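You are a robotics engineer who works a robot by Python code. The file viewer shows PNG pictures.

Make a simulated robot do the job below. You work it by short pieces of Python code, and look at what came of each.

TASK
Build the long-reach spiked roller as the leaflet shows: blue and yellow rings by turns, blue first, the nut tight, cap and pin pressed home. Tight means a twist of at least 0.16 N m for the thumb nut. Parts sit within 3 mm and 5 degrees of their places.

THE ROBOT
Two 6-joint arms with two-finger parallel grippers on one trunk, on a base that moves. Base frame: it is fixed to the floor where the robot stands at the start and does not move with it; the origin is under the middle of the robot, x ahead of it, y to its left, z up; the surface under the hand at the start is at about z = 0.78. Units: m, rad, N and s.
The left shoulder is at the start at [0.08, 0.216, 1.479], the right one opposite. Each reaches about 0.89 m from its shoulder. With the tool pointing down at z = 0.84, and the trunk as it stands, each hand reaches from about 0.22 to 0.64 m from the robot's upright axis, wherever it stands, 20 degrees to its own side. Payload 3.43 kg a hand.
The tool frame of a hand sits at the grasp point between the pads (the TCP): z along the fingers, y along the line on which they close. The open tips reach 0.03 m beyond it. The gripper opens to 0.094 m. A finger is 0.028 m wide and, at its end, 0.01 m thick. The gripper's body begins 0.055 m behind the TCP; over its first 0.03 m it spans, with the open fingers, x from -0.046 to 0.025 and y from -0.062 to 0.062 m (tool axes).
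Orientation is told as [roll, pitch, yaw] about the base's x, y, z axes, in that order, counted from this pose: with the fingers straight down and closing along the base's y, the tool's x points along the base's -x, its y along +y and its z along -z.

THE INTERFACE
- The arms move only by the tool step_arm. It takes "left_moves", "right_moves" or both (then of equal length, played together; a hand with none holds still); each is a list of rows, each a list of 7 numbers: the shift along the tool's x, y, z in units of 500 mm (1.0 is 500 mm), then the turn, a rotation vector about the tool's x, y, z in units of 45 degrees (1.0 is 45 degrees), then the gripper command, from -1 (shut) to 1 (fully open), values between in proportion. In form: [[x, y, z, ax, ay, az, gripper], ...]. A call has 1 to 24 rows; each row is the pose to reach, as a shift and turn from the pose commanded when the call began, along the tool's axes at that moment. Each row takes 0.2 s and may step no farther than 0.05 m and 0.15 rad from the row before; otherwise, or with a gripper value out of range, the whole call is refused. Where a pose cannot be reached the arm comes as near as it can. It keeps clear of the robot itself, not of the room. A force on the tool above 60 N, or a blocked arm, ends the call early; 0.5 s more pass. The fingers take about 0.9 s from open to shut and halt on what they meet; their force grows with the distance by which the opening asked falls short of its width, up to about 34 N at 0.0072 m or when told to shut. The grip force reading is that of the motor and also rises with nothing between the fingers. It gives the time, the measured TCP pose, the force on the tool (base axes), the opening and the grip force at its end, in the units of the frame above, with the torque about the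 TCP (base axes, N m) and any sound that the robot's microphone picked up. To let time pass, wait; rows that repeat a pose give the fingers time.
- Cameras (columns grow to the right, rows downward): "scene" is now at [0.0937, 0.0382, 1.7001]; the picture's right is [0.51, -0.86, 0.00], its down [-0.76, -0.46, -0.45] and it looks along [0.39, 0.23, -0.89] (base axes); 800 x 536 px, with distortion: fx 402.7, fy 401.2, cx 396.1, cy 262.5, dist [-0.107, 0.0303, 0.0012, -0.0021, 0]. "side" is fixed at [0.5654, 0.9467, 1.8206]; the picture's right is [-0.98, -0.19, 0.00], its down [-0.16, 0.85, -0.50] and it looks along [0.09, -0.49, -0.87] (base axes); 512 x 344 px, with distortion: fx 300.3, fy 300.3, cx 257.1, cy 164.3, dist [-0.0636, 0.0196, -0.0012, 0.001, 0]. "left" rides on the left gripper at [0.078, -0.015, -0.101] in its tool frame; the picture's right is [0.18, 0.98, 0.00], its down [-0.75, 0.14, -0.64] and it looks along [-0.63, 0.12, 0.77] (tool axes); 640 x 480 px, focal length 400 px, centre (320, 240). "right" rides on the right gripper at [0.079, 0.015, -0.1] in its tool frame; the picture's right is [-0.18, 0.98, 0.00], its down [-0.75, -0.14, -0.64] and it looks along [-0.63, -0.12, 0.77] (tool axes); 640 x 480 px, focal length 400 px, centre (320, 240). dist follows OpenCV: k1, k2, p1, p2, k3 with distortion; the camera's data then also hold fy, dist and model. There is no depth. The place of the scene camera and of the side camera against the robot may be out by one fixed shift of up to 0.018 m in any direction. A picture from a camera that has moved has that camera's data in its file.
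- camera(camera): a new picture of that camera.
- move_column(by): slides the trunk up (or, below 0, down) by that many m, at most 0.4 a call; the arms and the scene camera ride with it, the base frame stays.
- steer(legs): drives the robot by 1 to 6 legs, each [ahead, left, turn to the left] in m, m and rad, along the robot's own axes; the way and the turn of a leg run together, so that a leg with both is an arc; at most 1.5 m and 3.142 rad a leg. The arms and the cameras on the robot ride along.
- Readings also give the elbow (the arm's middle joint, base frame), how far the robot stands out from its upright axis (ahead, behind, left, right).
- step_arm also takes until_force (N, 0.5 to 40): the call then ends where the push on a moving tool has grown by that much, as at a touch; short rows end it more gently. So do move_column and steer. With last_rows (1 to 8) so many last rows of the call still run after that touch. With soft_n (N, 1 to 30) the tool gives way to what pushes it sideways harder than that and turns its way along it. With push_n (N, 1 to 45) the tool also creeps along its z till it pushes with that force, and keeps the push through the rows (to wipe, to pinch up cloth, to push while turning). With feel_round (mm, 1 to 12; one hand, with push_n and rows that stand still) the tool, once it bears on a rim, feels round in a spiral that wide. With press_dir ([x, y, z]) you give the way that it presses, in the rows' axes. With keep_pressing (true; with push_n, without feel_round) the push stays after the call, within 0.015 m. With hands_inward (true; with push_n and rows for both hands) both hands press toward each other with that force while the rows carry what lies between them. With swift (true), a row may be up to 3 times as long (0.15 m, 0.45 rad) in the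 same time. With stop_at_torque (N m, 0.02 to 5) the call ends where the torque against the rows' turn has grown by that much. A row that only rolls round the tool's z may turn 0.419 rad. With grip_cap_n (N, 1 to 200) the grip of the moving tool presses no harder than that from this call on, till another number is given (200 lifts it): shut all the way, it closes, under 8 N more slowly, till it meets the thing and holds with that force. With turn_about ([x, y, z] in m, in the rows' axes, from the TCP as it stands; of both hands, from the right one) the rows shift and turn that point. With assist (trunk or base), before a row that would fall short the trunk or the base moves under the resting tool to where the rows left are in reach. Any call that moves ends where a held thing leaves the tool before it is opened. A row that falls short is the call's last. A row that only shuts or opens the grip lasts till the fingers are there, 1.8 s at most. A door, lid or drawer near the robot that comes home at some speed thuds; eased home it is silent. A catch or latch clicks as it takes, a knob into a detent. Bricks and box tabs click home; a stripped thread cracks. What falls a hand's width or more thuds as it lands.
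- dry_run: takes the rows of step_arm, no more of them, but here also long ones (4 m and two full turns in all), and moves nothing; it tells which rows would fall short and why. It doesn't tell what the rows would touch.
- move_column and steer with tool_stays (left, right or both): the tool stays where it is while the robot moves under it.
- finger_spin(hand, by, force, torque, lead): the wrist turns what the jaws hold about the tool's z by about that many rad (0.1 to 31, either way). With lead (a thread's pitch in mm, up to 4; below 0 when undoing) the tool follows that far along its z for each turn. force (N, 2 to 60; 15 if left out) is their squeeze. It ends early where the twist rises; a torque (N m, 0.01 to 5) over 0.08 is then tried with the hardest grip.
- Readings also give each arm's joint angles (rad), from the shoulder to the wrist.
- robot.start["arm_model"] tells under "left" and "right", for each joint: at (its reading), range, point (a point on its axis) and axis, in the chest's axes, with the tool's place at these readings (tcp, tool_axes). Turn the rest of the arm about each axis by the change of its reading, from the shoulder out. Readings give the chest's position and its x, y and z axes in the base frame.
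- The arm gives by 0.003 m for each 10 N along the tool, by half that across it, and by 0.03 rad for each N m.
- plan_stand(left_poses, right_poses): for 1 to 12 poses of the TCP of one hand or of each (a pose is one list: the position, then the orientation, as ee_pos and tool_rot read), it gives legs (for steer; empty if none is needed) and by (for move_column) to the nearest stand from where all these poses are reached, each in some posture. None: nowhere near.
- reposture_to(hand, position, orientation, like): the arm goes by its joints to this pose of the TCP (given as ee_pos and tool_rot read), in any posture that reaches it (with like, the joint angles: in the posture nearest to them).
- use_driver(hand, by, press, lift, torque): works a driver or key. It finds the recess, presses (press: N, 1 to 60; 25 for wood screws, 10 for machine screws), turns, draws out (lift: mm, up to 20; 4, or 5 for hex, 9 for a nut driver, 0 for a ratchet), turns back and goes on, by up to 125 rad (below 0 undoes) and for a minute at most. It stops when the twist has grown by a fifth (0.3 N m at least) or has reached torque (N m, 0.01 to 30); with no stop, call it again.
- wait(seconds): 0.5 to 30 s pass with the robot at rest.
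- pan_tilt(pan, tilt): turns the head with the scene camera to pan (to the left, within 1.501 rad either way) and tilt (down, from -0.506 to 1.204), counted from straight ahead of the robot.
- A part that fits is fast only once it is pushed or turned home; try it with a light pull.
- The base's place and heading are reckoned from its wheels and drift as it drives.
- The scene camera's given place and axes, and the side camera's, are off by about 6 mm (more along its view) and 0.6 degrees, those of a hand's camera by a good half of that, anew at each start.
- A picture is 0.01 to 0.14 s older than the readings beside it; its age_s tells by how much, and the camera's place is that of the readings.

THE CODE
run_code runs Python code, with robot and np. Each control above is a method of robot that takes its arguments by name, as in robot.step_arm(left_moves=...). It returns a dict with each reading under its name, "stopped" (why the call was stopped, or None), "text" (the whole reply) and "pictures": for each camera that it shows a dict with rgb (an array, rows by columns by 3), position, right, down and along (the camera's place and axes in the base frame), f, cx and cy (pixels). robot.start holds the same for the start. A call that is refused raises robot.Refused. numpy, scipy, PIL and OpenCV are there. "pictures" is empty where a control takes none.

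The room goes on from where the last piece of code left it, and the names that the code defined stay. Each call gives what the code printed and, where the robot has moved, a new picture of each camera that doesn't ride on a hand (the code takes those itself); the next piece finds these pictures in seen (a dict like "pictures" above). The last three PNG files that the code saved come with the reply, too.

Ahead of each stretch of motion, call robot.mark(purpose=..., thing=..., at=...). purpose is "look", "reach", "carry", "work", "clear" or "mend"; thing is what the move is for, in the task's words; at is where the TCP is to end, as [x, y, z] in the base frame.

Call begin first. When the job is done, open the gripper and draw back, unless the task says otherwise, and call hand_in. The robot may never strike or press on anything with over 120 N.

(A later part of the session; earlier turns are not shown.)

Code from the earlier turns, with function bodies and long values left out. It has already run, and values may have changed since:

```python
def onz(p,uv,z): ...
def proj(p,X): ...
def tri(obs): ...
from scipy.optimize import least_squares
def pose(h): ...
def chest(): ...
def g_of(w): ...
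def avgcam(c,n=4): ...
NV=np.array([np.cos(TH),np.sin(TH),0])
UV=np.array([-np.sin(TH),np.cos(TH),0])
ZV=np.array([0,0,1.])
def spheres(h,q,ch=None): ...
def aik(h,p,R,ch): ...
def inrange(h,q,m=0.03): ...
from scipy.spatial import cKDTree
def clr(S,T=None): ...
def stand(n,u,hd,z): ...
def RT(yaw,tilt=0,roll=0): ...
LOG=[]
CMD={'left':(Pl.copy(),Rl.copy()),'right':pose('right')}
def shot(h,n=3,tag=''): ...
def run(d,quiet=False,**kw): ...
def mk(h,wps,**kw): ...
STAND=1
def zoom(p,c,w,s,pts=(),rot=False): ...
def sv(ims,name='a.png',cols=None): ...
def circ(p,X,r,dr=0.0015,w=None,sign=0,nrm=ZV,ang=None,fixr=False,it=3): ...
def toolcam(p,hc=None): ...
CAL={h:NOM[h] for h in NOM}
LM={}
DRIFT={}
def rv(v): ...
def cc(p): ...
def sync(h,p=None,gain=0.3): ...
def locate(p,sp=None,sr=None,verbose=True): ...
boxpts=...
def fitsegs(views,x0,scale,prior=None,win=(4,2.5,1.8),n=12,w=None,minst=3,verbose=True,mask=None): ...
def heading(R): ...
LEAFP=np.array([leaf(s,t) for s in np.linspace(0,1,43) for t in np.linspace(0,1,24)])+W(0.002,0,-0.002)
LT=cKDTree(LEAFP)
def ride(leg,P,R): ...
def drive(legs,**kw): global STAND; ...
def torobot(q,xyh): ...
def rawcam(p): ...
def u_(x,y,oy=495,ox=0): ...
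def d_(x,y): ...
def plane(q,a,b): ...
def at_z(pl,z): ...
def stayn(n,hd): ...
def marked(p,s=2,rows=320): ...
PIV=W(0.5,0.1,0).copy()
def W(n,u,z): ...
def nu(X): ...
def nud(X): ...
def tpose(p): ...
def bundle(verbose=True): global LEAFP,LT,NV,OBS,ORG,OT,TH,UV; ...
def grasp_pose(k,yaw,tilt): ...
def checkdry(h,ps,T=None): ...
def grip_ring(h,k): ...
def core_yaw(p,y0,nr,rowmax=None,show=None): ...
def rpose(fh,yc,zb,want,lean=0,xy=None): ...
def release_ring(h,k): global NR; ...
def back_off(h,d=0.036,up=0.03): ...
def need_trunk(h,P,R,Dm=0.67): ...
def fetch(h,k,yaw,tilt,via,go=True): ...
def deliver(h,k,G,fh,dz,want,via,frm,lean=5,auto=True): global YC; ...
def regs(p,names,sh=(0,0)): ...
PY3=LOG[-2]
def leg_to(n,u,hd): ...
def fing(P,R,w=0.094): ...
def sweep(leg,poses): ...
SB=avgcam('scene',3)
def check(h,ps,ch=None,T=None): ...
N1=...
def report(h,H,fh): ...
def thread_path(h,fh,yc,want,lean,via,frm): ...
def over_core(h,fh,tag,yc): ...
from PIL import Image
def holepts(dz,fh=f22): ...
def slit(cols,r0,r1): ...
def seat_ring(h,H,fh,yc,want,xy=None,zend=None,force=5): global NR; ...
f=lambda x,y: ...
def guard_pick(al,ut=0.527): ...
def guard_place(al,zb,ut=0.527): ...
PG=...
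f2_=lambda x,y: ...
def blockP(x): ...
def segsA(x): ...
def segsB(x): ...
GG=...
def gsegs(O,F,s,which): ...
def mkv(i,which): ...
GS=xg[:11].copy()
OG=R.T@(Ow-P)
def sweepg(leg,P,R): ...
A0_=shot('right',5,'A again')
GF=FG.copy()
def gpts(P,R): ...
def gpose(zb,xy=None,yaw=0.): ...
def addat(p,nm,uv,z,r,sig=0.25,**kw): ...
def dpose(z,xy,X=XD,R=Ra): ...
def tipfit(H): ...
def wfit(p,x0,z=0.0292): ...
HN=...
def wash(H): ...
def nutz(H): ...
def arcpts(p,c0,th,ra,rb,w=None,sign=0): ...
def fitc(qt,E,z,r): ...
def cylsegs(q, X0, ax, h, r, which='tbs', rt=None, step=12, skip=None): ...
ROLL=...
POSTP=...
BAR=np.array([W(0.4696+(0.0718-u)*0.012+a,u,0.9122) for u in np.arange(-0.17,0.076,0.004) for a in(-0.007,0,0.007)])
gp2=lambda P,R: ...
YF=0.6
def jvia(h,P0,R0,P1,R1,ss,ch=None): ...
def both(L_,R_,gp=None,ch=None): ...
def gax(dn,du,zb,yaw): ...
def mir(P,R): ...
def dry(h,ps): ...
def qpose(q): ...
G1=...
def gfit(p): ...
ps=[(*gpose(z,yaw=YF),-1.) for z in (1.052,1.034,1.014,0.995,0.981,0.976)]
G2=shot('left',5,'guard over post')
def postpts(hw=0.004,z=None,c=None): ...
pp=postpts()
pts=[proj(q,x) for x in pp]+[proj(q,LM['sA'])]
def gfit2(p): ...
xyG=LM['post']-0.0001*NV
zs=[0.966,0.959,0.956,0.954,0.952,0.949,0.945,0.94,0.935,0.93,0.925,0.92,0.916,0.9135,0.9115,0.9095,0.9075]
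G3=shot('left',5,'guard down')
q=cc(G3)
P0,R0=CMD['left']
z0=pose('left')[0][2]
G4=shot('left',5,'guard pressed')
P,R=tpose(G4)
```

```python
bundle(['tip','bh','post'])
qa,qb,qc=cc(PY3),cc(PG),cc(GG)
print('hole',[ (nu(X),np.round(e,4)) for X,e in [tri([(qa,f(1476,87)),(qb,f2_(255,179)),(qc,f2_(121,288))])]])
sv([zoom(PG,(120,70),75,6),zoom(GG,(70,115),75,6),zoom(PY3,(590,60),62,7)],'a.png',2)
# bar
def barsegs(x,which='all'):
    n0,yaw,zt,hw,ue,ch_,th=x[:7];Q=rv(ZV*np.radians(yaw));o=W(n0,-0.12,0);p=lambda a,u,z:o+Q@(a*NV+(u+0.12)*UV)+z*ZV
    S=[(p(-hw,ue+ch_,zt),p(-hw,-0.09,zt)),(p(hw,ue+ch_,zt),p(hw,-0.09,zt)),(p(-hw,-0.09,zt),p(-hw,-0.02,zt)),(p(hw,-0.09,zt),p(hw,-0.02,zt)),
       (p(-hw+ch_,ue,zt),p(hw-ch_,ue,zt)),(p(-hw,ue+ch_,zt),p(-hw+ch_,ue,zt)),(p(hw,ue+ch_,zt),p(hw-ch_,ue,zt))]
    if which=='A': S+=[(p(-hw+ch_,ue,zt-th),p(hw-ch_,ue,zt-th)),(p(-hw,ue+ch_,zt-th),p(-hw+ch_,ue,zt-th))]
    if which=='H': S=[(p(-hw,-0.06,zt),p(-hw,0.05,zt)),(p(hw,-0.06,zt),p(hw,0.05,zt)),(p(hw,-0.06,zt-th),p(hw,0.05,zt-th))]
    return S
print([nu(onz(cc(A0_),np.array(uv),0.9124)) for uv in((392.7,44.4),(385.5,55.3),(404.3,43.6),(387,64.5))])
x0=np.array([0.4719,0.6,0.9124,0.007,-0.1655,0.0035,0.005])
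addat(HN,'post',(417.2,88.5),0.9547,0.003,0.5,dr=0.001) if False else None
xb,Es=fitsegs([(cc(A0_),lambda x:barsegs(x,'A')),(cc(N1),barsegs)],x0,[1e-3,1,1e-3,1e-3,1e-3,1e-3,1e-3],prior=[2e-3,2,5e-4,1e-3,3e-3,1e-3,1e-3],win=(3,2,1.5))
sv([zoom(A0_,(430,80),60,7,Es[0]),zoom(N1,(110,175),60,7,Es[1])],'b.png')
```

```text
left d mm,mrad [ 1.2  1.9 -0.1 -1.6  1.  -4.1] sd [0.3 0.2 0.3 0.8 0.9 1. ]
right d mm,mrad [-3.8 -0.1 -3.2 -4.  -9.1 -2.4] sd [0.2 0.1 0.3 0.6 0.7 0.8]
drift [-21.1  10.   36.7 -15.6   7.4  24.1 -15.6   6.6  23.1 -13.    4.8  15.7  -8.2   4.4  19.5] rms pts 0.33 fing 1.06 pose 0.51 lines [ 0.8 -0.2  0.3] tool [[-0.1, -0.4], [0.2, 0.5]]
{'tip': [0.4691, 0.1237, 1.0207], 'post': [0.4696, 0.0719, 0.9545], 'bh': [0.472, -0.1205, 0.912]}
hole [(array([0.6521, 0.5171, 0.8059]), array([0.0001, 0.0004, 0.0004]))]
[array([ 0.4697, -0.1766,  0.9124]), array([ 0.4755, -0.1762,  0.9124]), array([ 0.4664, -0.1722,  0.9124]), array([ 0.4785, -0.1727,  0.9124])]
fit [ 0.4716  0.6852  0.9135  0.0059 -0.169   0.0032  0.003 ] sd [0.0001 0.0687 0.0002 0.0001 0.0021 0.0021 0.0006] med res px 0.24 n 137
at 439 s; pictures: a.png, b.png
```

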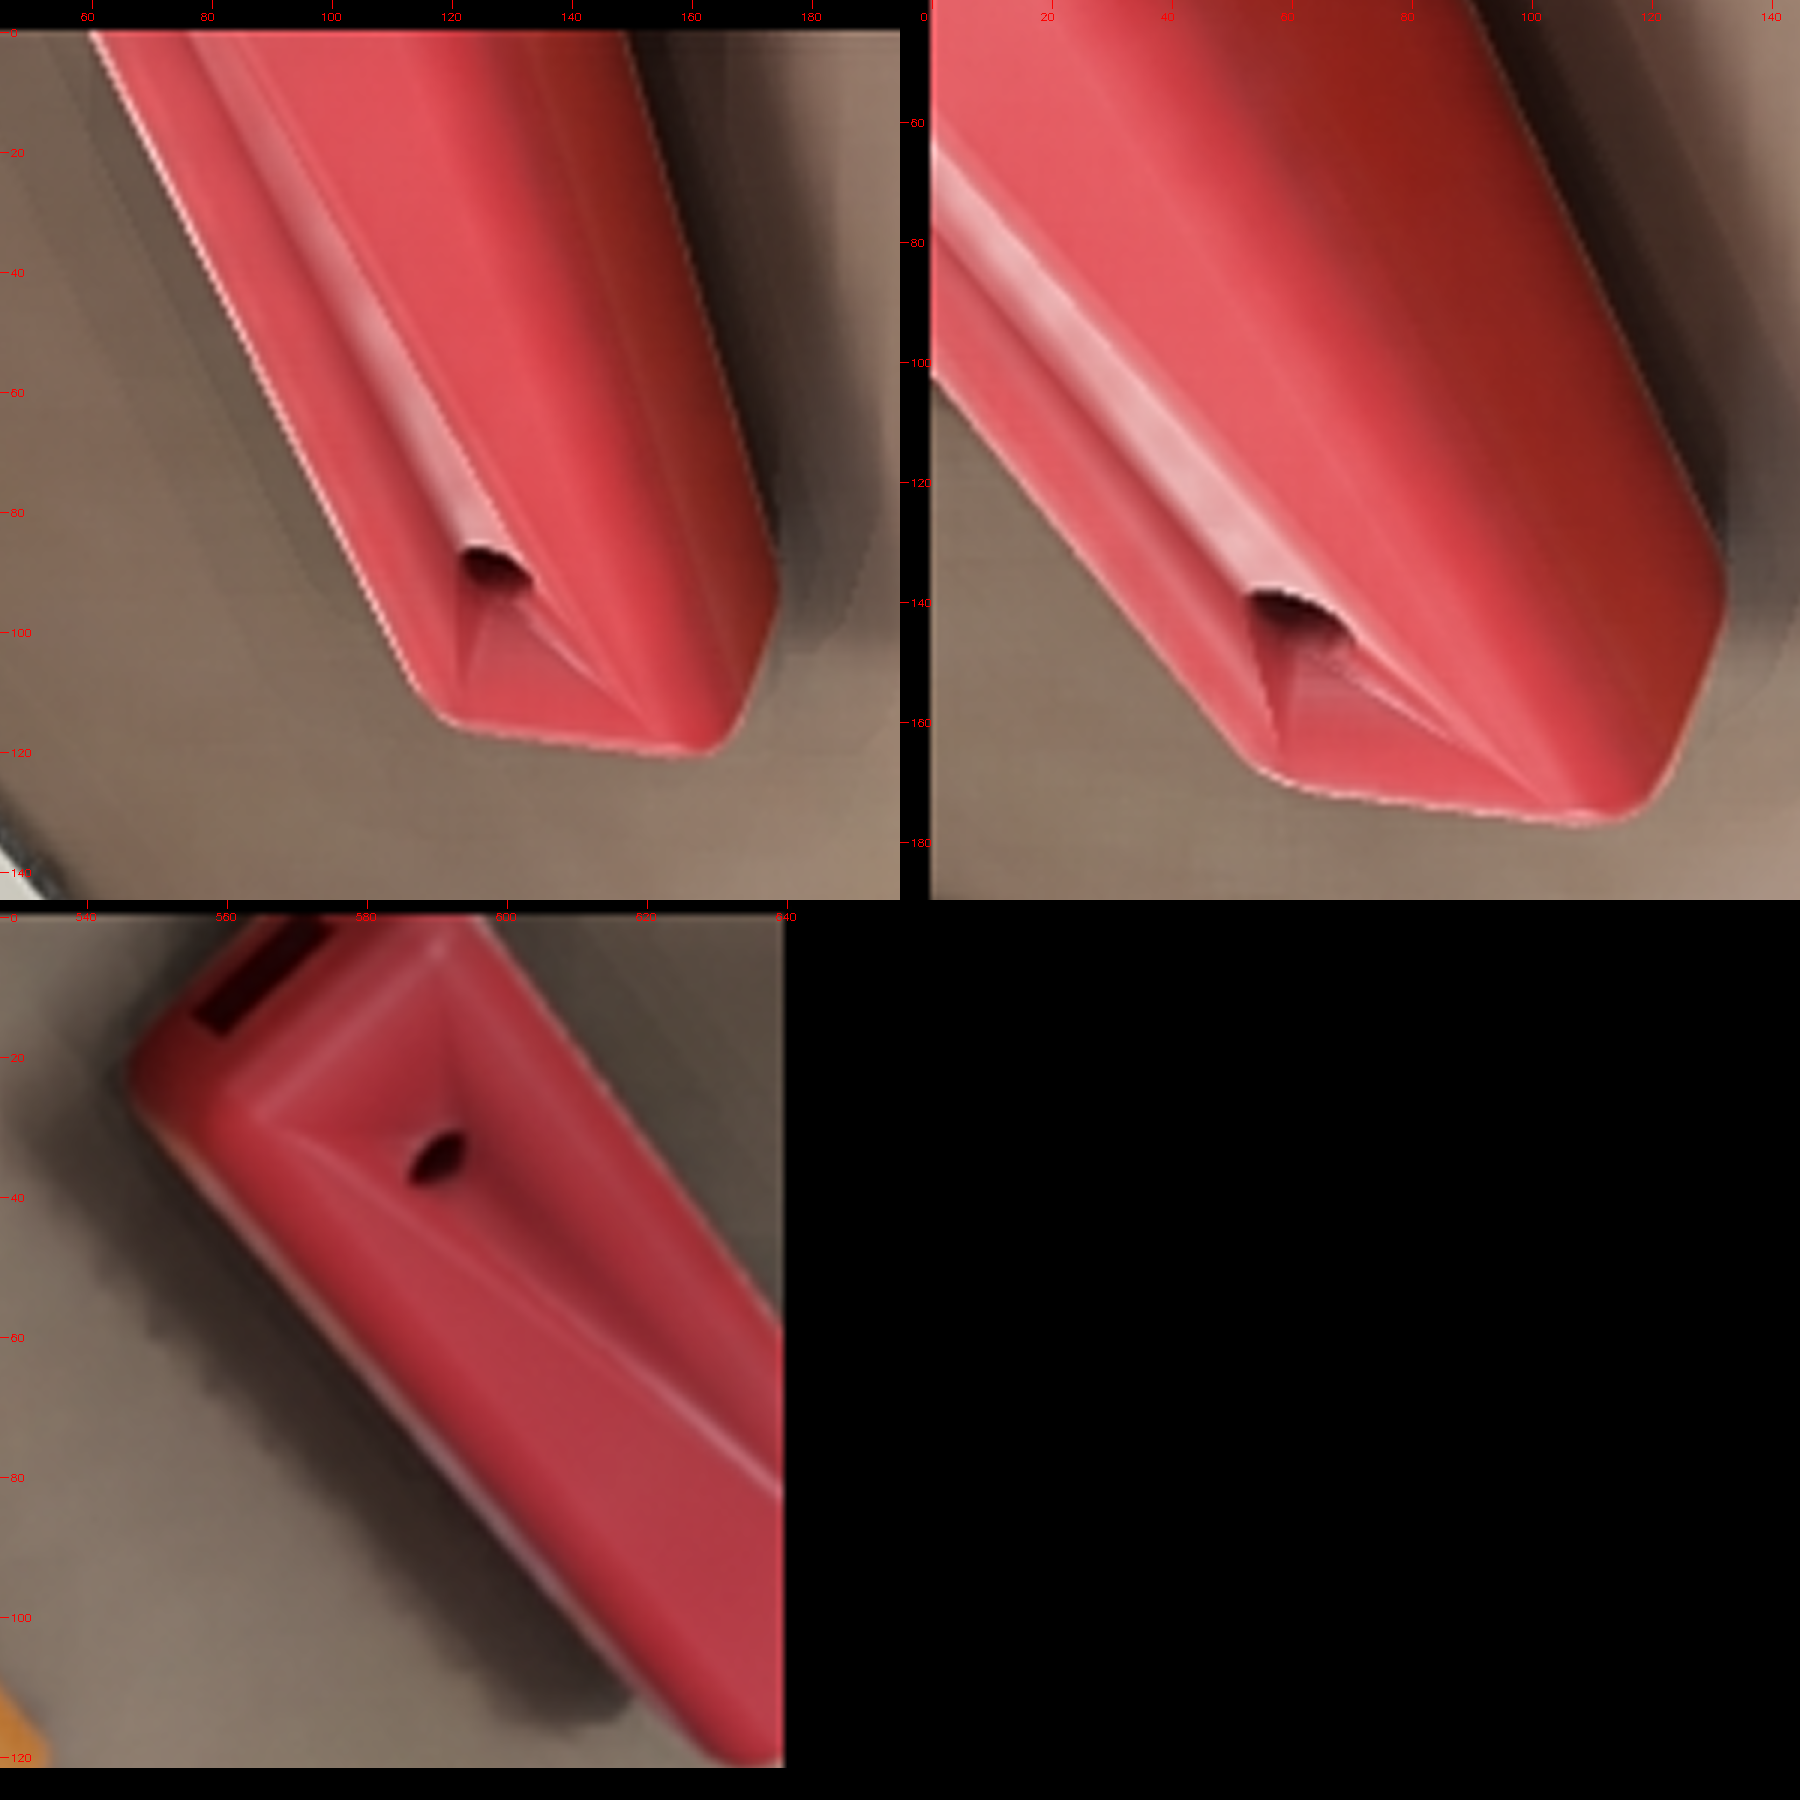

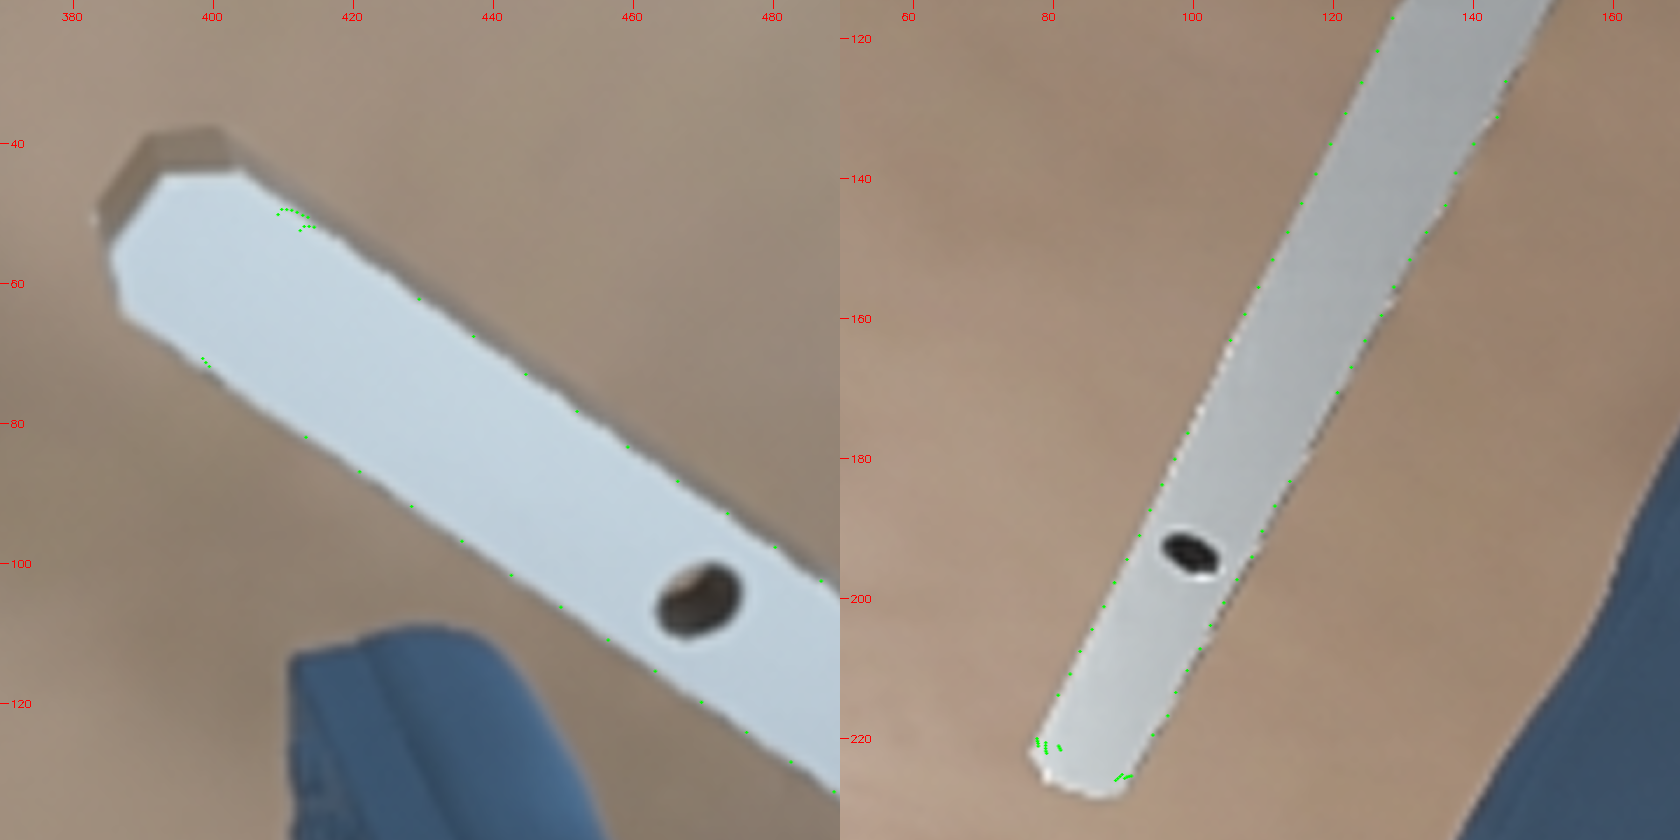

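```python
def barsegs(x,which='all'):
    n0,yaw,zt,hw,ue,cl,th,he=x[:8];Q=rv(ZV*np.radians(yaw));o=W(n0,-0.12,0);p=lambda a,u,z:o+Q@(a*NV+(u+0.12)*UV)+z*ZV
    S=[(p(-hw,ue+cl,zt),p(-hw,-0.09,zt)),(p(hw,ue+cl,zt),p(hw,-0.09,zt)),(p(-hw,-0.09,zt),p(-hw,-0.02,zt)),(p(hw,-0.09,zt),p(hw,-0.02,zt)),
       (p(-he,ue,zt),p(he,ue,zt)),(p(-hw,ue+cl,zt),p(-he,ue,zt)),(p(hw,ue+cl,zt),p(he,ue,zt))]
    if which=='A': S+=[(p(-he,ue,zt-th),p(he,ue,zt-th)),(p(-hw,ue+cl,zt-th),p(-he,ue,zt-th))]
    return S
x0=np.array([0.4719,0.65,0.9126,0.006,-0.1764,0.004,0.006,0.003])
xb,Es=fitsegs([(cc(A0_),lambda x:barsegs(x,'A')),(cc(N1),barsegs)],x0,[1e-3,1]+[1e-3]*6,prior=[2e-3,2,3e-4,1e-3,3e-3,1e-3,2e-3,1e-3],win=(2.5,2,1.5))
print(nu(onz(cc(A0_),np.array([469.4,105.5]),xb[2])))
# handle: frame at the middle of the slot's mouth; a across, b into the handle, c up
def hsil(o,O,F,hw,hh,rc,b0,b1):
    l=F.T@(o-O);S=[];best={}
    for sa in(-1,1):
        for sc in(-1,1):
            cc_=np.array([sa*(hw-rc),sc*(hh-rc)]);d=cc_-l[[0,2]];D=np.linalg.norm(d);a0=np.arctan2(d[0],-d[1])
            for sg in(-1,1):
                a=a0+sg*np.arcsin(rc/D);t=l[[0,2]]+np.sqrt(D*D-rc*rc)*np.array([np.sin(a),-np.cos(a)])
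                if sg not in best or a*sg>best[sg][0]*sg: best[sg]=(a,t)
    return [(O+F@[t[0],b0,t[1]],O+F@[t[0],b1,t[1]]) for a,t in (best[-1],best[1])]
def hend(o,O,F,hh,rc,b,sgn,w=0.007):
    l=F.T@(o-O);cc_=np.array([b+sgn*rc,hh-rc]);d=cc_-l[1:];D=np.linalg.norm(d);a=np.arctan2(d[0],-d[1])-sgn*np.arcsin(rc/D);t=l[1:]+np.sqrt(D*D-rc*rc)*np.array([np.sin(a),-np.cos(a)])
    return [(O+F@[-w,t[0],t[1]],O+F@[w,t[0],t[1]])]
def hslot(O,F,sw,sh): p=lambda a,c:O+F@[a,0,c];return [(p(-sw,sh),p(sw,sh)),(p(-sw,-sh),p(sw,-sh)),(p(sw,-sh),p(sw,sh)),(p(-sw,-sh),p(-sw,sh))]
F0=np.stack([NV,UV,ZV],1)
def hv(i,q):
    def fn(x):
        n,u,yaw,hw,hh,rc,sw,sh,L,re=x[:10];O=W(n,u,0.78+hh);F=rv(ZV*np.radians(yaw))@F0;o=q['position']
        if i==0: O=O+F0@x[10:13];s=hsil(o,O,F,hw,hh,rc,0.008,0.11);return s+hslot(O,F,sw,sh)[:3]+hend(o,O,F,hh,re,L,-1,0.007)[:0]
        if i==2: O=O+F0@x[13:16]
        return hsil(o,O,F,hw,hh,rc,0.008,0.07)+hend(o,O,F,hh,re,0,1)
    return fn
print([nu(onz(qa,np.array(uv),0.793)) for uv in((557,15.4),(574,0.5))])
x0=np.r_[0.6535,0.4965,5.,0.015,0.013,0.005,0.0065,0.0035,0.13,0.003,np.zeros(6)]
V=[(qa,hv(0,qa)),(qb,hv(1,qb)),(qc,hv(2,qc))]
def show(V,x,ps,cs,w,s): return [zoom(p,c,w,s,[proj(q,A+(B-A)*t) for A,B in fn(x) for t in np.linspace(0,1,10)]) for (q,fn),p,c in zip(V,ps,cs)]
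xh,Es=fitsegs(V,x0,[1e-3,1e-3,1]+[1e-3]*13,prior=[4e-3,4e-3,4,2e-3,1e-3,2e-3,1e-3,1e-3,5e-3,2e-3]+[8e-4]*3+[4e-4]*3,win=(7,4,2.5,1.8),w=(1,-1,0))
sv(show(V,xh,(PY3,PG,GG),((590,60),(120,70),(70,115)),75,4))
```

```text
fit [ 0.4719  0.7777  0.9121  0.006  -0.1764  0.0041  0.0074  0.0029] sd [0.0001 0.0495 0.0001 0.0001 0.0001 0.0003 0.0002 0.0002] med res px 0.11 n 200
[ 0.472  -0.1206  0.9121]
[array([0.6602, 0.4939, 0.793 ]), array([0.6474, 0.4937, 0.793 ])]
code172:17: RuntimeWarning: invalid value encountered in arcsin
  a=a0+sg*np.arcsin(rc/D);t=l[[0,2]]+np.sqrt(D*D-rc*rc)*np.array([np.sin(a),-np.cos(a)])
code172:17: RuntimeWarning: invalid value encountered in sqrt
  a=a0+sg*np.arcsin(rc/D);t=l[[0,2]]+np.sqrt(D*D-rc*rc)*np.array([np.sin(a),-np.cos(a)])
fit [ 0.6531  0.4966  4.4175  0.0136  0.0116  0.0008  0.0066  0.      0.13   -0.0046 -0.0004  0.0001 -0.0001 -0.0002 -0.0004 -0.0001] sd [0.0008 0.0019 0.182  0.0002 0.0012 0.0023 0.0002 0.0002 0.01   0.006  0.0006 0.0016 0.0016 0.0003 0.0008 0.0007] med res px 0.06 n 131
at 439 s; pictures: a.png
```

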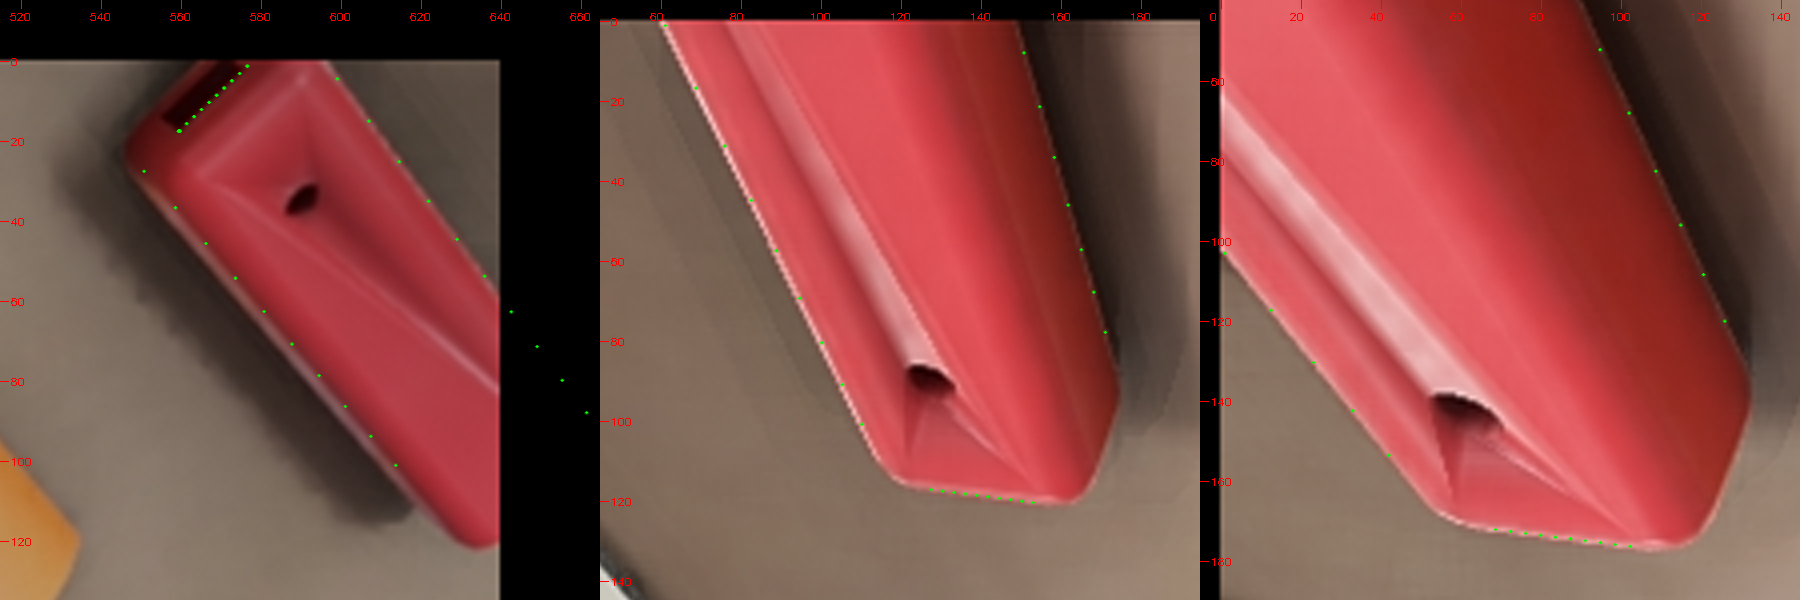

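```python
x0=np.r_[0.6537,0.4938,4.4,0.0148,0.013,0.005,0.0065,0.004,0.13,0.004,np.zeros(6)]
xh,Es=fitsegs(V,x0,[1e-3,1e-3,1]+[1e-3]*13,prior=[2e-3,2e-3,2,2e-3,1e-4,1e-3,1e-3,1e-3,5e-3,1e-3]+[6e-4]*3+[4e-4]*3,win=(2.2,1.8,1.5),w=(1,-1,0))
sv(show(V,xh,(PY3,PG,GG),((590,60),(120,70),(70,115)),75,4))
print('far corner',nu(onz(qa,np.array([634,121.5]),0.804)))
def hgrip(b,tilt,zt=0.786,yaw=xh[2]):
    F=rv(ZV*np.radians(yaw))@F0;R=RT(90+yaw,tilt);tip=W(xh[0],xh[1],0)+F[:,1]*b+ZV*(zt+0.014*abs(np.sin(np.radians(tilt))))
    return tip-R@[0,0,0.0305],R
res=[]
for hd in (-52,-48,-44,-40,-35):
    n=0.299-stayn(0,hd)
    for u in np.arange(0.02,0.18,0.01):
        for b in (0.04,0.05,0.06,0.075):
            for tl in (0,-5,-10):
                P,R=hgrip(b,tl);ch=stand(n,u,hd,1.505);shl=nu(ch[0]+ch[1]@[0.08,0.216,0])[:2]
                wr=nu(P-R@[0,0,0.205]);r_=np.linalg.norm(wr[:2]-shl);z=min(1.505,wr[2]+np.sqrt(0.6805**2-r_*r_));c2=stand(n,u,hd,z);q=aik('left',P,R,c2)
                if q is None or not inrange('left',q,0.06): continue
                res.append((clr(spheres('left',q,c2),LT),hd,n,u,b,tl,z,q[0],q[3]))
res=np.array(sorted(res,key=lambda x:-x[0]));print(res[:14].round(3))
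print(res[(res[:,5]==0)&(res[:,4]==0.05)][:5].round(3))
```

```text
fit [ 0.6541  0.4941  4.5138  0.0141  0.0129  0.0044  0.0066  0.0037  0.13    0.0044 -0.0006 -0.0004 -0.0003  0.     -0.0004 -0.0003] sd [0.0002 0.0011 0.1833 0.0002 0.0002 0.0006 0.0002 0.0002 0.01   0.0018 0.0003 0.0011 0.0013 0.0003 0.0008 0.0005] med res px 0.07 n 131
far corner [0.6574 0.6194 0.804 ]
[[  0.03  -48.      0.148   0.14    0.075 -10.      1.505   1.774   0.422]
 [  0.029 -44.      0.147   0.13    0.075 -10.      1.505   1.686   0.414]
 [  0.029 -48.      0.148   0.11    0.075  -5.      1.498   1.783   0.415]
 [  0.029 -48.      0.148   0.1     0.06   -5.      1.501   1.775   0.415]
 [  0.029 -48.      0.148   0.13    0.075 -10.      1.497   1.786   0.415]
 [  0.029 -48.      0.148   0.12    0.06  -10.      1.501   1.778   0.415]
 [  0.029 -48.      0.148   0.1     0.075   0.      1.505   1.767   0.419]
 [  0.029 -48.      0.148   0.12    0.075  -5.      1.505   1.771   0.437]
 [  0.029 -48.      0.148   0.09    0.05   -5.      1.501   1.774   0.415]
 [  0.028 -48.      0.148   0.11    0.05  -10.      1.5     1.777   0.415]
 [  0.028 -44.      0.147   0.11    0.075  -5.      1.505   1.683   0.426]
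 [  0.028 -44.      0.147   0.09    0.075   0.      1.505   1.68    0.414]
 [  0.028 -48.      0.148   0.08    0.04   -5.      1.5     1.772   0.415]
 [  0.028 -44.      0.147   0.09    0.06   -5.      1.501   1.687   0.414]]
[[  0.027 -48.      0.148   0.07    0.05    0.      1.5     1.77    0.415]
 [  0.026 -44.      0.147   0.06    0.05    0.      1.499   1.683   0.414]
 [  0.026 -48.      0.148   0.06    0.05    0.      1.492   1.782   0.415]
 [  0.025 -40.      0.144   0.06    0.05    0.      1.504   1.577   0.413]
 [  0.025 -44.      0.147   0.05    0.05    0.      1.491   1.695   0.414]]
at 439 s; pictures: a.png
```

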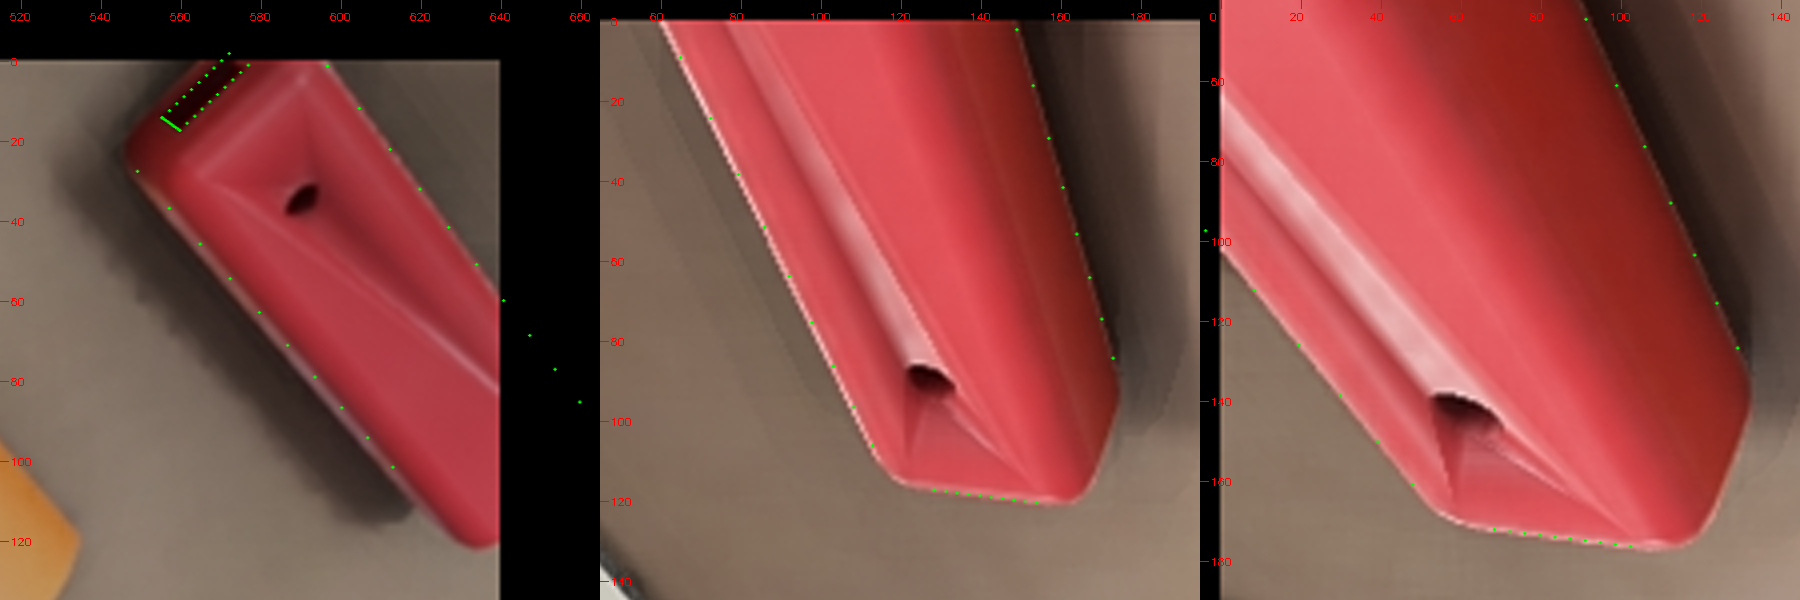

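```python
c,C=chest();ch=(c,C)
GUARDP=gp2(*tpose(G4))
POST=np.r_[POSTP[::9],BAR[::3],GUARDP[::5],ROLL[::7],[W(0.66,-0.137,z) for z in(0.80,0.82,0.845)]]
TR=cKDTree(np.r_[ROLL,POSTP,BAR,LEAFP,GUARDP])
leg=leg_to(0.148,0.075,-48);print(leg)
for qk in ([0.15,-0.05,0,2.15,0,-1.85,0.4],[0.3,0.0,0,2.15,0,-1.85,0.4],[0.0,0.05,0,2.05,0,-1.9,0.2]):
    Pk,Rk=qpose(np.array(qk));print(qk,nu(Pk).round(3),round(heading(Rk)),nud(Rk[:,2]).round(2))
    sweep(leg,{'left':(Pk,Rk),'right':CMD['right']})
```

```text
[0.000741464308987957, 0.3490285147156997, -1.5399002510064608]
[0.15, -0.05, 0, 2.15, 0, -1.85, 0.4] [0.284 0.245 1.07 ] 72 [ 0.16  0.19 -0.97]
max stay n 0.299 min leg distance 0.41 clearances {'left': np.float64(0.031), 'right': np.float64(0.227)} at [10  0]
  left ends at [ 0.637  -0.0677  1.0702] -15.8
  right ends at [ 0.0448 -0.4823  1.02  ] -78.2
[0.3, 0.0, 0, 2.15, 0, -1.85, 0.4] [0.252 0.295 1.089] 81 [ 0.16  0.25 -0.96]
max stay n 0.299 min leg distance 0.41 clearances {'left': np.float64(0.004), 'right': np.float64(0.227)} at [11  0]
  left ends at [ 0.6865 -0.0341  1.0889] -6.9
  right ends at [ 0.0448 -0.4823  1.02  ] -78.2
[0.0, 0.05, 0, 2.05, 0, -1.9, 0.2] [0.342 0.223 1.072] 52 [ 0.15  0.13 -0.98]
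max stay n 0.299 min leg distance 0.41 clearances {'left': np.float64(0.026), 'right': np.float64(0.227)} at [5 0]
  left ends at [ 0.6171 -0.1265  1.0716] -36.3
  right ends at [ 0.0448 -0.4823  1.02  ] -78.2
at 439 s; pictures: none, as the robot has not moved
```

```python
for qk in ([0.05,0.15,0,2.15,0,-1.95,0.3],[-0.1,0.15,0,2.12,0,-1.95,0.2],[-0.2,0.15,0,2.08,0,-1.95,0.1]):
    Pk,Rk=qpose(np.array(qk));print(qk,nu(Pk).round(3),round(heading(Rk)),nud(Rk[:,2]).round(2))
    sweep(leg,{'left':(Pk,Rk),'right':CMD['right']})
qk=np.array([-0.1,0.15,0,2.15,0,-1.95,0.0]);Pk,Rk=qpose(qk);sweep(leg,{'left':(Pk,Rk)})
sync('left',G4,gain=1.0);P0,R0=CMD['left']
Pu=P0+ZV*0.075-UV*0.002
v=jvia('left',Pu+ZV*0.025,R0,Pk,Rk,(0.2,0.4,0.6,0.8));v=[(P+ZV*k,R,g) for (P,R,g),k in zip(v,(0.025,0.02,0.01,0.0))]
psL=mk('left',[(P0+ZV*0.04-UV*0.002,R0,None),(Pu,R0,None)]+v+[(Pk,Rk,None)],blend=0.015);psL=[(P,R,g_of(0.044)) for P,R,g in psL]
def fingpts(P,R,w): return np.array([P+R@[x,s*(w/2+t),z] for s in(-1,1) for x in(-0.014,0,0.014) for z in np.arange(-0.05,0.0306,0.01005) for t in(0,0.01 if z>0.012 else 0.02)])
print(np.array([[TR.query(fingpts(P,R,0.044))[0].min(),clr(spheres('left',aik('left',P,R,ch),ch),TR),*aik('left',P,R,ch)[[0,5]]] for P,R,g in [(P0,R0,0)]+psL]).round(3));print(dry('left',psL))
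```

```text
[0.05, 0.15, 0, 2.15, 0, -1.95, 0.3] [0.354 0.261 1.143] 61 [ 0.25  0.23 -0.94]
max stay n 0.299 min leg distance 0.41 clearances {'left': np.float64(0.061), 'right': np.float64(0.227)} at [8 0]
  left ends at [ 0.6551 -0.1372  1.1429] -26.9
  right ends at [ 0.0448 -0.4823  1.02  ] -78.2
[-0.1, 0.15, 0, 2.12, 0, -1.95, 0.2] [0.393 0.211 1.133] 47 [ 0.26  0.18 -0.95]
max stay n 0.299 min leg distance 0.41 clearances {'left': np.float64(0.074), 'right': np.float64(0.227)} at [6 0]
  left ends at [ 0.6068 -0.1781  1.133 ] -41.6
  right ends at [ 0.0448 -0.4823  1.02  ] -78.2
[-0.2, 0.15, 0, 2.08, 0, -1.95, 0.1] [0.414 0.175 1.12 ] 35 [ 0.24  0.13 -0.96]
max stay n 0.299 min leg distance 0.41 clearances {'left': np.float64(0.068), 'right': np.float64(0.227)} at [2 0]
  left ends at [ 0.571  -0.2005  1.1197] -53.5
  right ends at [ 0.0448 -0.4823  1.02  ] -78.2
max stay n 0.299 min leg distance 0.41 clearances {'left': np.float64(0.079)} at [6]
  left ends at [ 0.607  -0.1784  1.1429] -53.7
[[ 0.008  0.021 -0.956 -1.662]
 [ 0.009  0.046 -0.959 -1.712]
 [ 0.021  0.086 -0.96  -1.779]
 [ 0.029  0.102 -0.932 -1.814]
 [ 0.026  0.101 -0.893 -1.838]
 [ 0.022  0.103 -0.852 -1.863]
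 [ 0.024  0.101 -0.81  -1.887]
 [ 0.029  0.097 -0.769 -1.904]
 [ 0.028  0.093 -0.729 -1.913]
 [ 0.026  0.089 -0.689 -1.919]
 [ 0.026  0.087 -0.646 -1.922]
 [ 0.027  0.087 -0.604 -1.925]
 [ 0.029  0.086 -0.563 -1.93 ]
 [ 0.03   0.086 -0.521 -1.933]
 [ 0.033  0.088 -0.477 -1.931]
 [ 0.037  0.092 -0.434 -1.93 ]
 [ 0.044  0.1   -0.39  -1.933]
 [ 0.052  0.109 -0.345 -1.933]
 [ 0.061  0.119 -0.3   -1.93 ]
 [ 0.073  0.132 -0.254 -1.931]
 [ 0.088  0.148 -0.207 -1.941]
 [ 0.101  0.163 -0.159 -1.948]
 [ 0.111  0.175 -0.12  -1.95 ]
 [ 0.116  0.182 -0.1   -1.95 ]]
every row is in reach
at 439 s; pictures: scene, side
```

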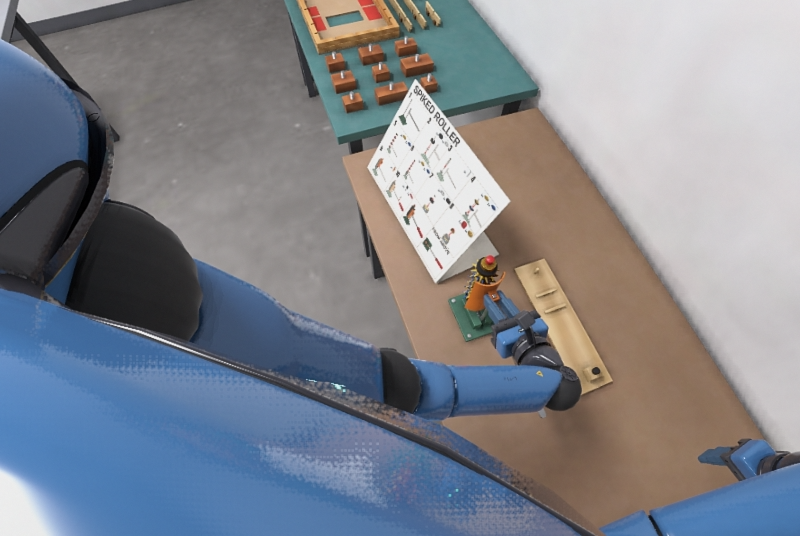

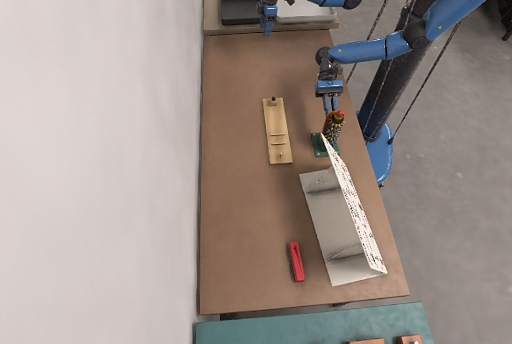

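```python
robot.mark(purpose='clear',thing='guard',at=Pk.tolist())
r=run({'left':[(P0,R0,g_of(0.044))]},quiet=True);KG=shot('left',4,'guard released');print([l for l in r['text'].split('\n') if 'heard' in l])
psL=mk('left',[(P0+ZV*0.04-UV*0.002,R0,None),(Pu,R0,None)]+v+[(Pk,Rk,None)],blend=0.015,da=0.14)
assert dry('left',psL).startswith('every')
r=run({'left':psL});SA_=avgcam('scene',4);SA_['stand']=STAND
LMA={k:LM[k].copy() for k in LM}
if not r['stopped']:
    robot.mark(purpose='reach',thing='handle',at=ride(leg,Pk,Rk)[0].tolist())
    r=drive([leg]);SC_=avgcam('scene',4);C0_l=shot('left',4,'C first');C0_r=shot('right',3,'C first r')
    sv([KG['rgb'],C0_l['rgb'],C0_r['rgb']])
```

```text
[]
t 444.4 stopped: None
  left [0.3042, 0.3145, 1.14] [ -0.3 -19.8  51.5] F [0.2, -0.2, -0.6] T [-0.03, 0.0, -0.03] open 0.0444 ff 0.1
  >> ["left joints allow a turn about the tool's z of: [2.967, -2.967]", 'stops so far: 1']
t 448.6 stopped: None
  left [0.6259, 0.0026, 1.1393] [ -0.2 -19.9 -36.2] F [0.4, 0.3, 0.0] T [0.0, -0.06, 0.01] open 0.0444 ff 0.0
  right [0.1783, -0.4601, 1.0205] [ -0.2  -6.  -60.7] F [0.3, -0.9, 0.7] T [-0.01, 0.02, 0.01] open 0.0497 ff 0.0
  >> ['stops so far: 1', 'cut short: leg 1']
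[0.1035, 0.1057, -0.53] [0.1416 0.071  1.5037] [0.526, 0.406, 0.381, 0.501]
at 449 s; pictures: scene, side, a.png
```

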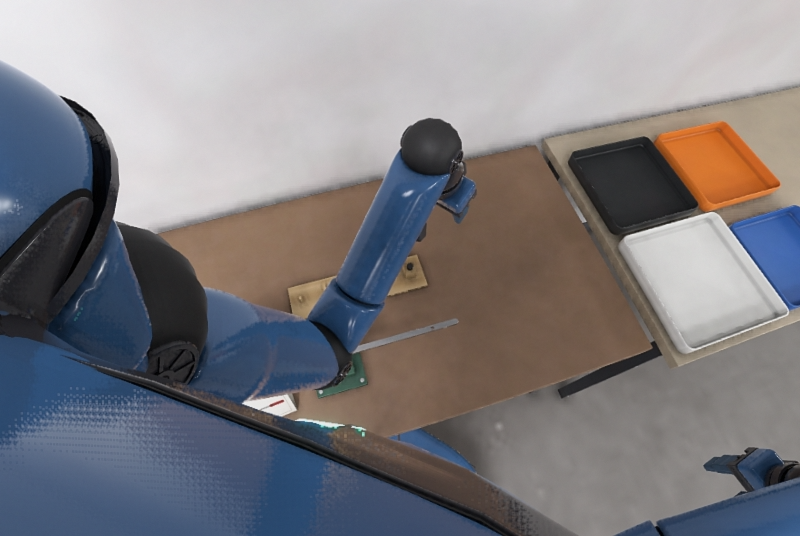

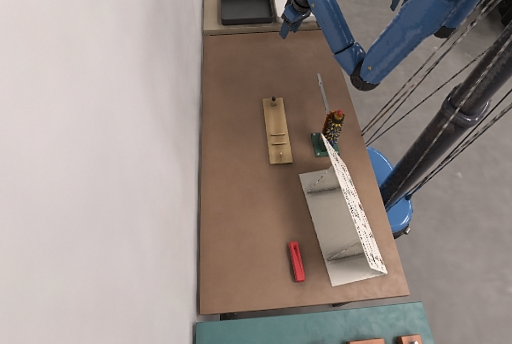

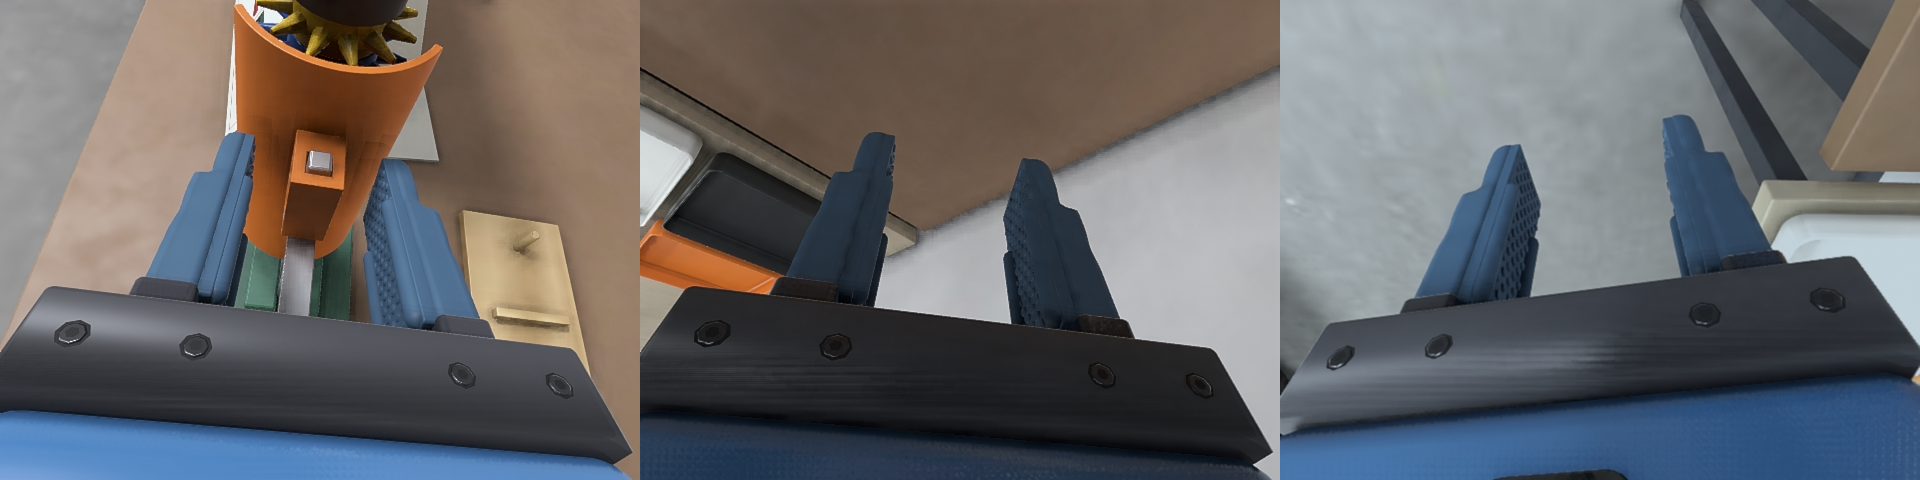

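```python
def old2new(p,s):
    d=DRIFT[s];Q=rv(ZV*d[2]);q=dict(p);q.update(position=PIV+Q@(p['position']-PIV)+[d[0],d[1],0],right=Q@p['right'],down=Q@p['down'],along=Q@p['along']);return q
SBq=old2new(SB,4)
pinX,e=tri([(cc(A0_),np.array([286.0,208.6])),(cc(LOG[0]),circ(cc(LOG[0]),W(0.657,-0.133,0.83),0.007,dr=0.006,w=(1,1,1),sign=1)['uv'])]);print(nu(pinX),e)
ims=[]
for p in (SBq,SA_,SC_):
    for k,X in(('bh',LM['bh']),('sD',LM['sD']),('pin',pinX)):
        ims.append(zoom(p,proj(p,X),20,10,[proj(p,X),proj(p,LM['sB']),proj(p,LM['sC']),proj(p,W(0.4726,-0.1764,0.9121))]))
sv(ims,'a.png',3)
```

```text
[ 0.6625 -0.1301  0.8254] [np.float64(0.0002942209404228607), np.float64(0.0002942209404231528)]
at 449 s; pictures: a.png
```

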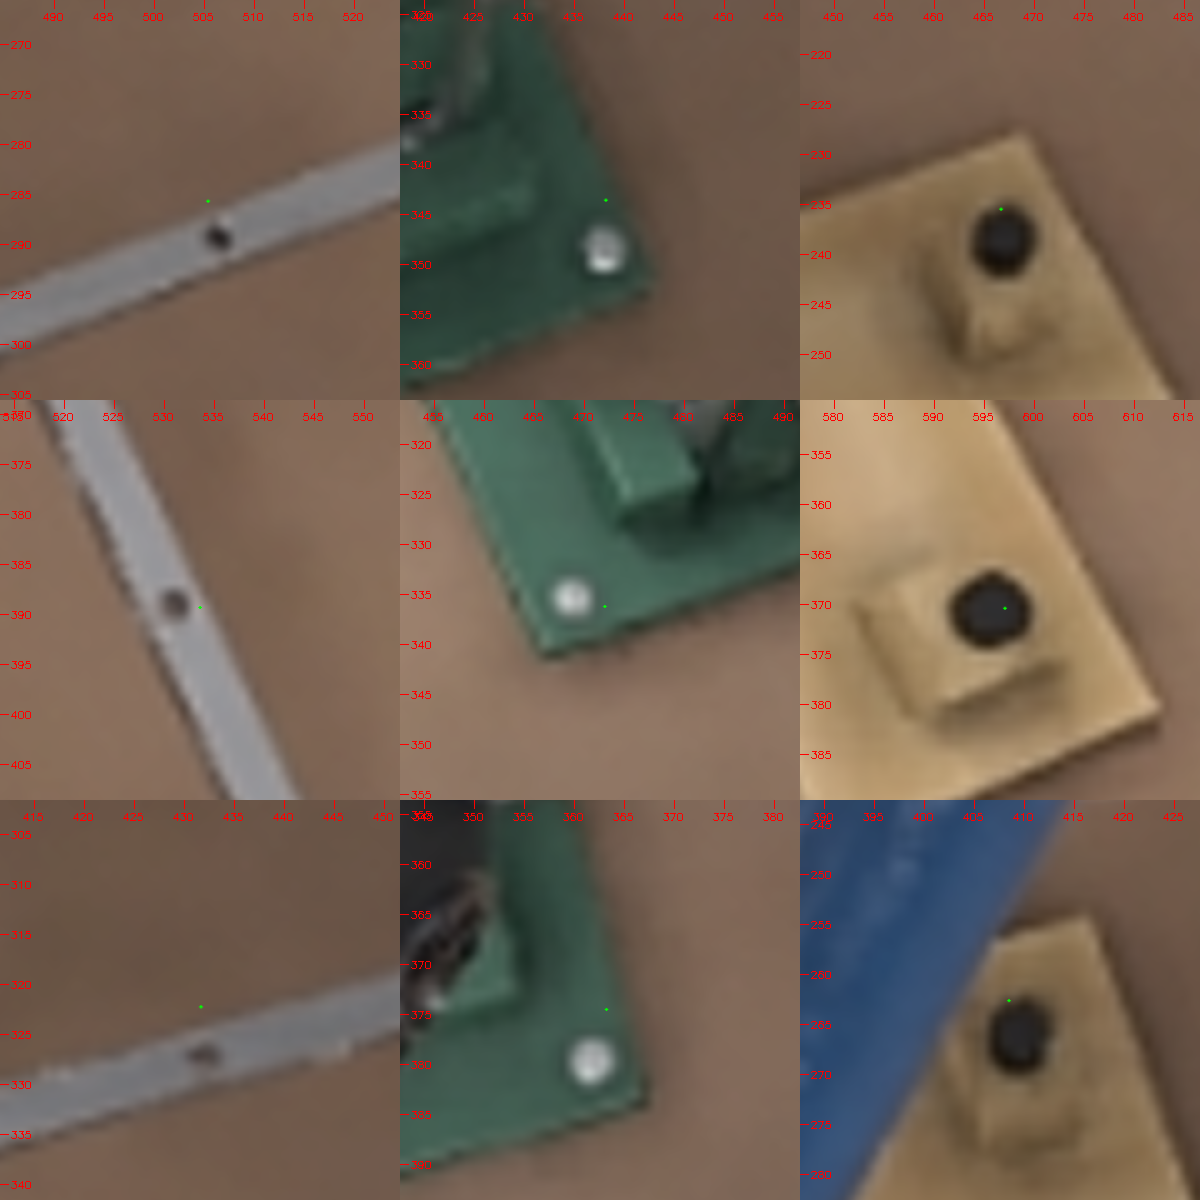

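```python
obsB=dict(bh=(506.4,289.3),sD=(438.0,348.4),pin=(467.0,238.6));obsC=dict(bh=(431.9,327.1),sD=(361.7,379.6),pin=(409.6,266.1));obsA=dict(bh=(531.0,389.1),sD=(468.8,335.3),pin=(595.7,370.6))
XX=dict(bh=LM['bh'],sD=LM['sD'],pin=pinX-ZV*0.003)
E={}
for nm,p,o in(('B',SBq,obsB),('A',SA_,obsA),('C',SC_,obsC)):
    E[nm]=np.array([nud(onz(p,np.array(o[k]),XX[k][2])-XX[k])[:2] for k in XX]);print(nm,(E[nm]*1e3).round(1).tolist())
# camera error: one shift and a small turn about the camera, fitted on stands A and B; then the drift at C
def cam_adj(p,v):
    Cm=np.stack([p['right'],p['down'],p['along']],1);C2=Cm@rv(v[3:6]);q=dict(p);q.update(position=p['position']+v[:3]+Cm@v[6:9],right=C2[:,0],down=C2[:,1],along=C2[:,2]);return q
def rs(v):
    o=[]
    for p,ob in((SBq,obsB),(SA_,obsA)):
        for k in XX: o+=list((proj(cam_adj(p,v),XX[k])-ob[k])/0.3)
    Q=rv(ZV*v[11])
    for k in XX: o+=list((proj(cam_adj(SC_,v),PIV+Q@(XX[k]-PIV)+[v[9],v[10],0])-obsC[k])/0.3)
    return np.r_[o,v[:3]/0.01,v[3:6]/0.01,v[6:9]/0.006]
f_=least_squares(rs,np.zeros(12),x_scale=1e-3);print((f_.x*1e3).round(1),f_.fun[:18].round(1));dC=f_.x[9:12]
```

```text
B [[-8.9, 1.9], [-10.9, 4.9], [-7.7, 2.0]]
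A [[-4.7, 2.0], [-6.4, 4.4], [-1.6, 0.6]]
C [[-10.4, 2.8], [-10.5, 6.1], [-8.9, -0.5]]
[ 10.   -3.4 -12.    5.4  -3.9  -0.2   3.5   1.5   4.1   1.9  -2.7 -12.6] [ 0.6  0.1 -0.4  0.  -0.2 -0.3 -0.3  0.   0.6  0.4 -0.2 -0.4  0.5  0.2 -0.1 -0.5 -0.4  0.4]
at 449 s; pictures: none, as the robot has not moved
```

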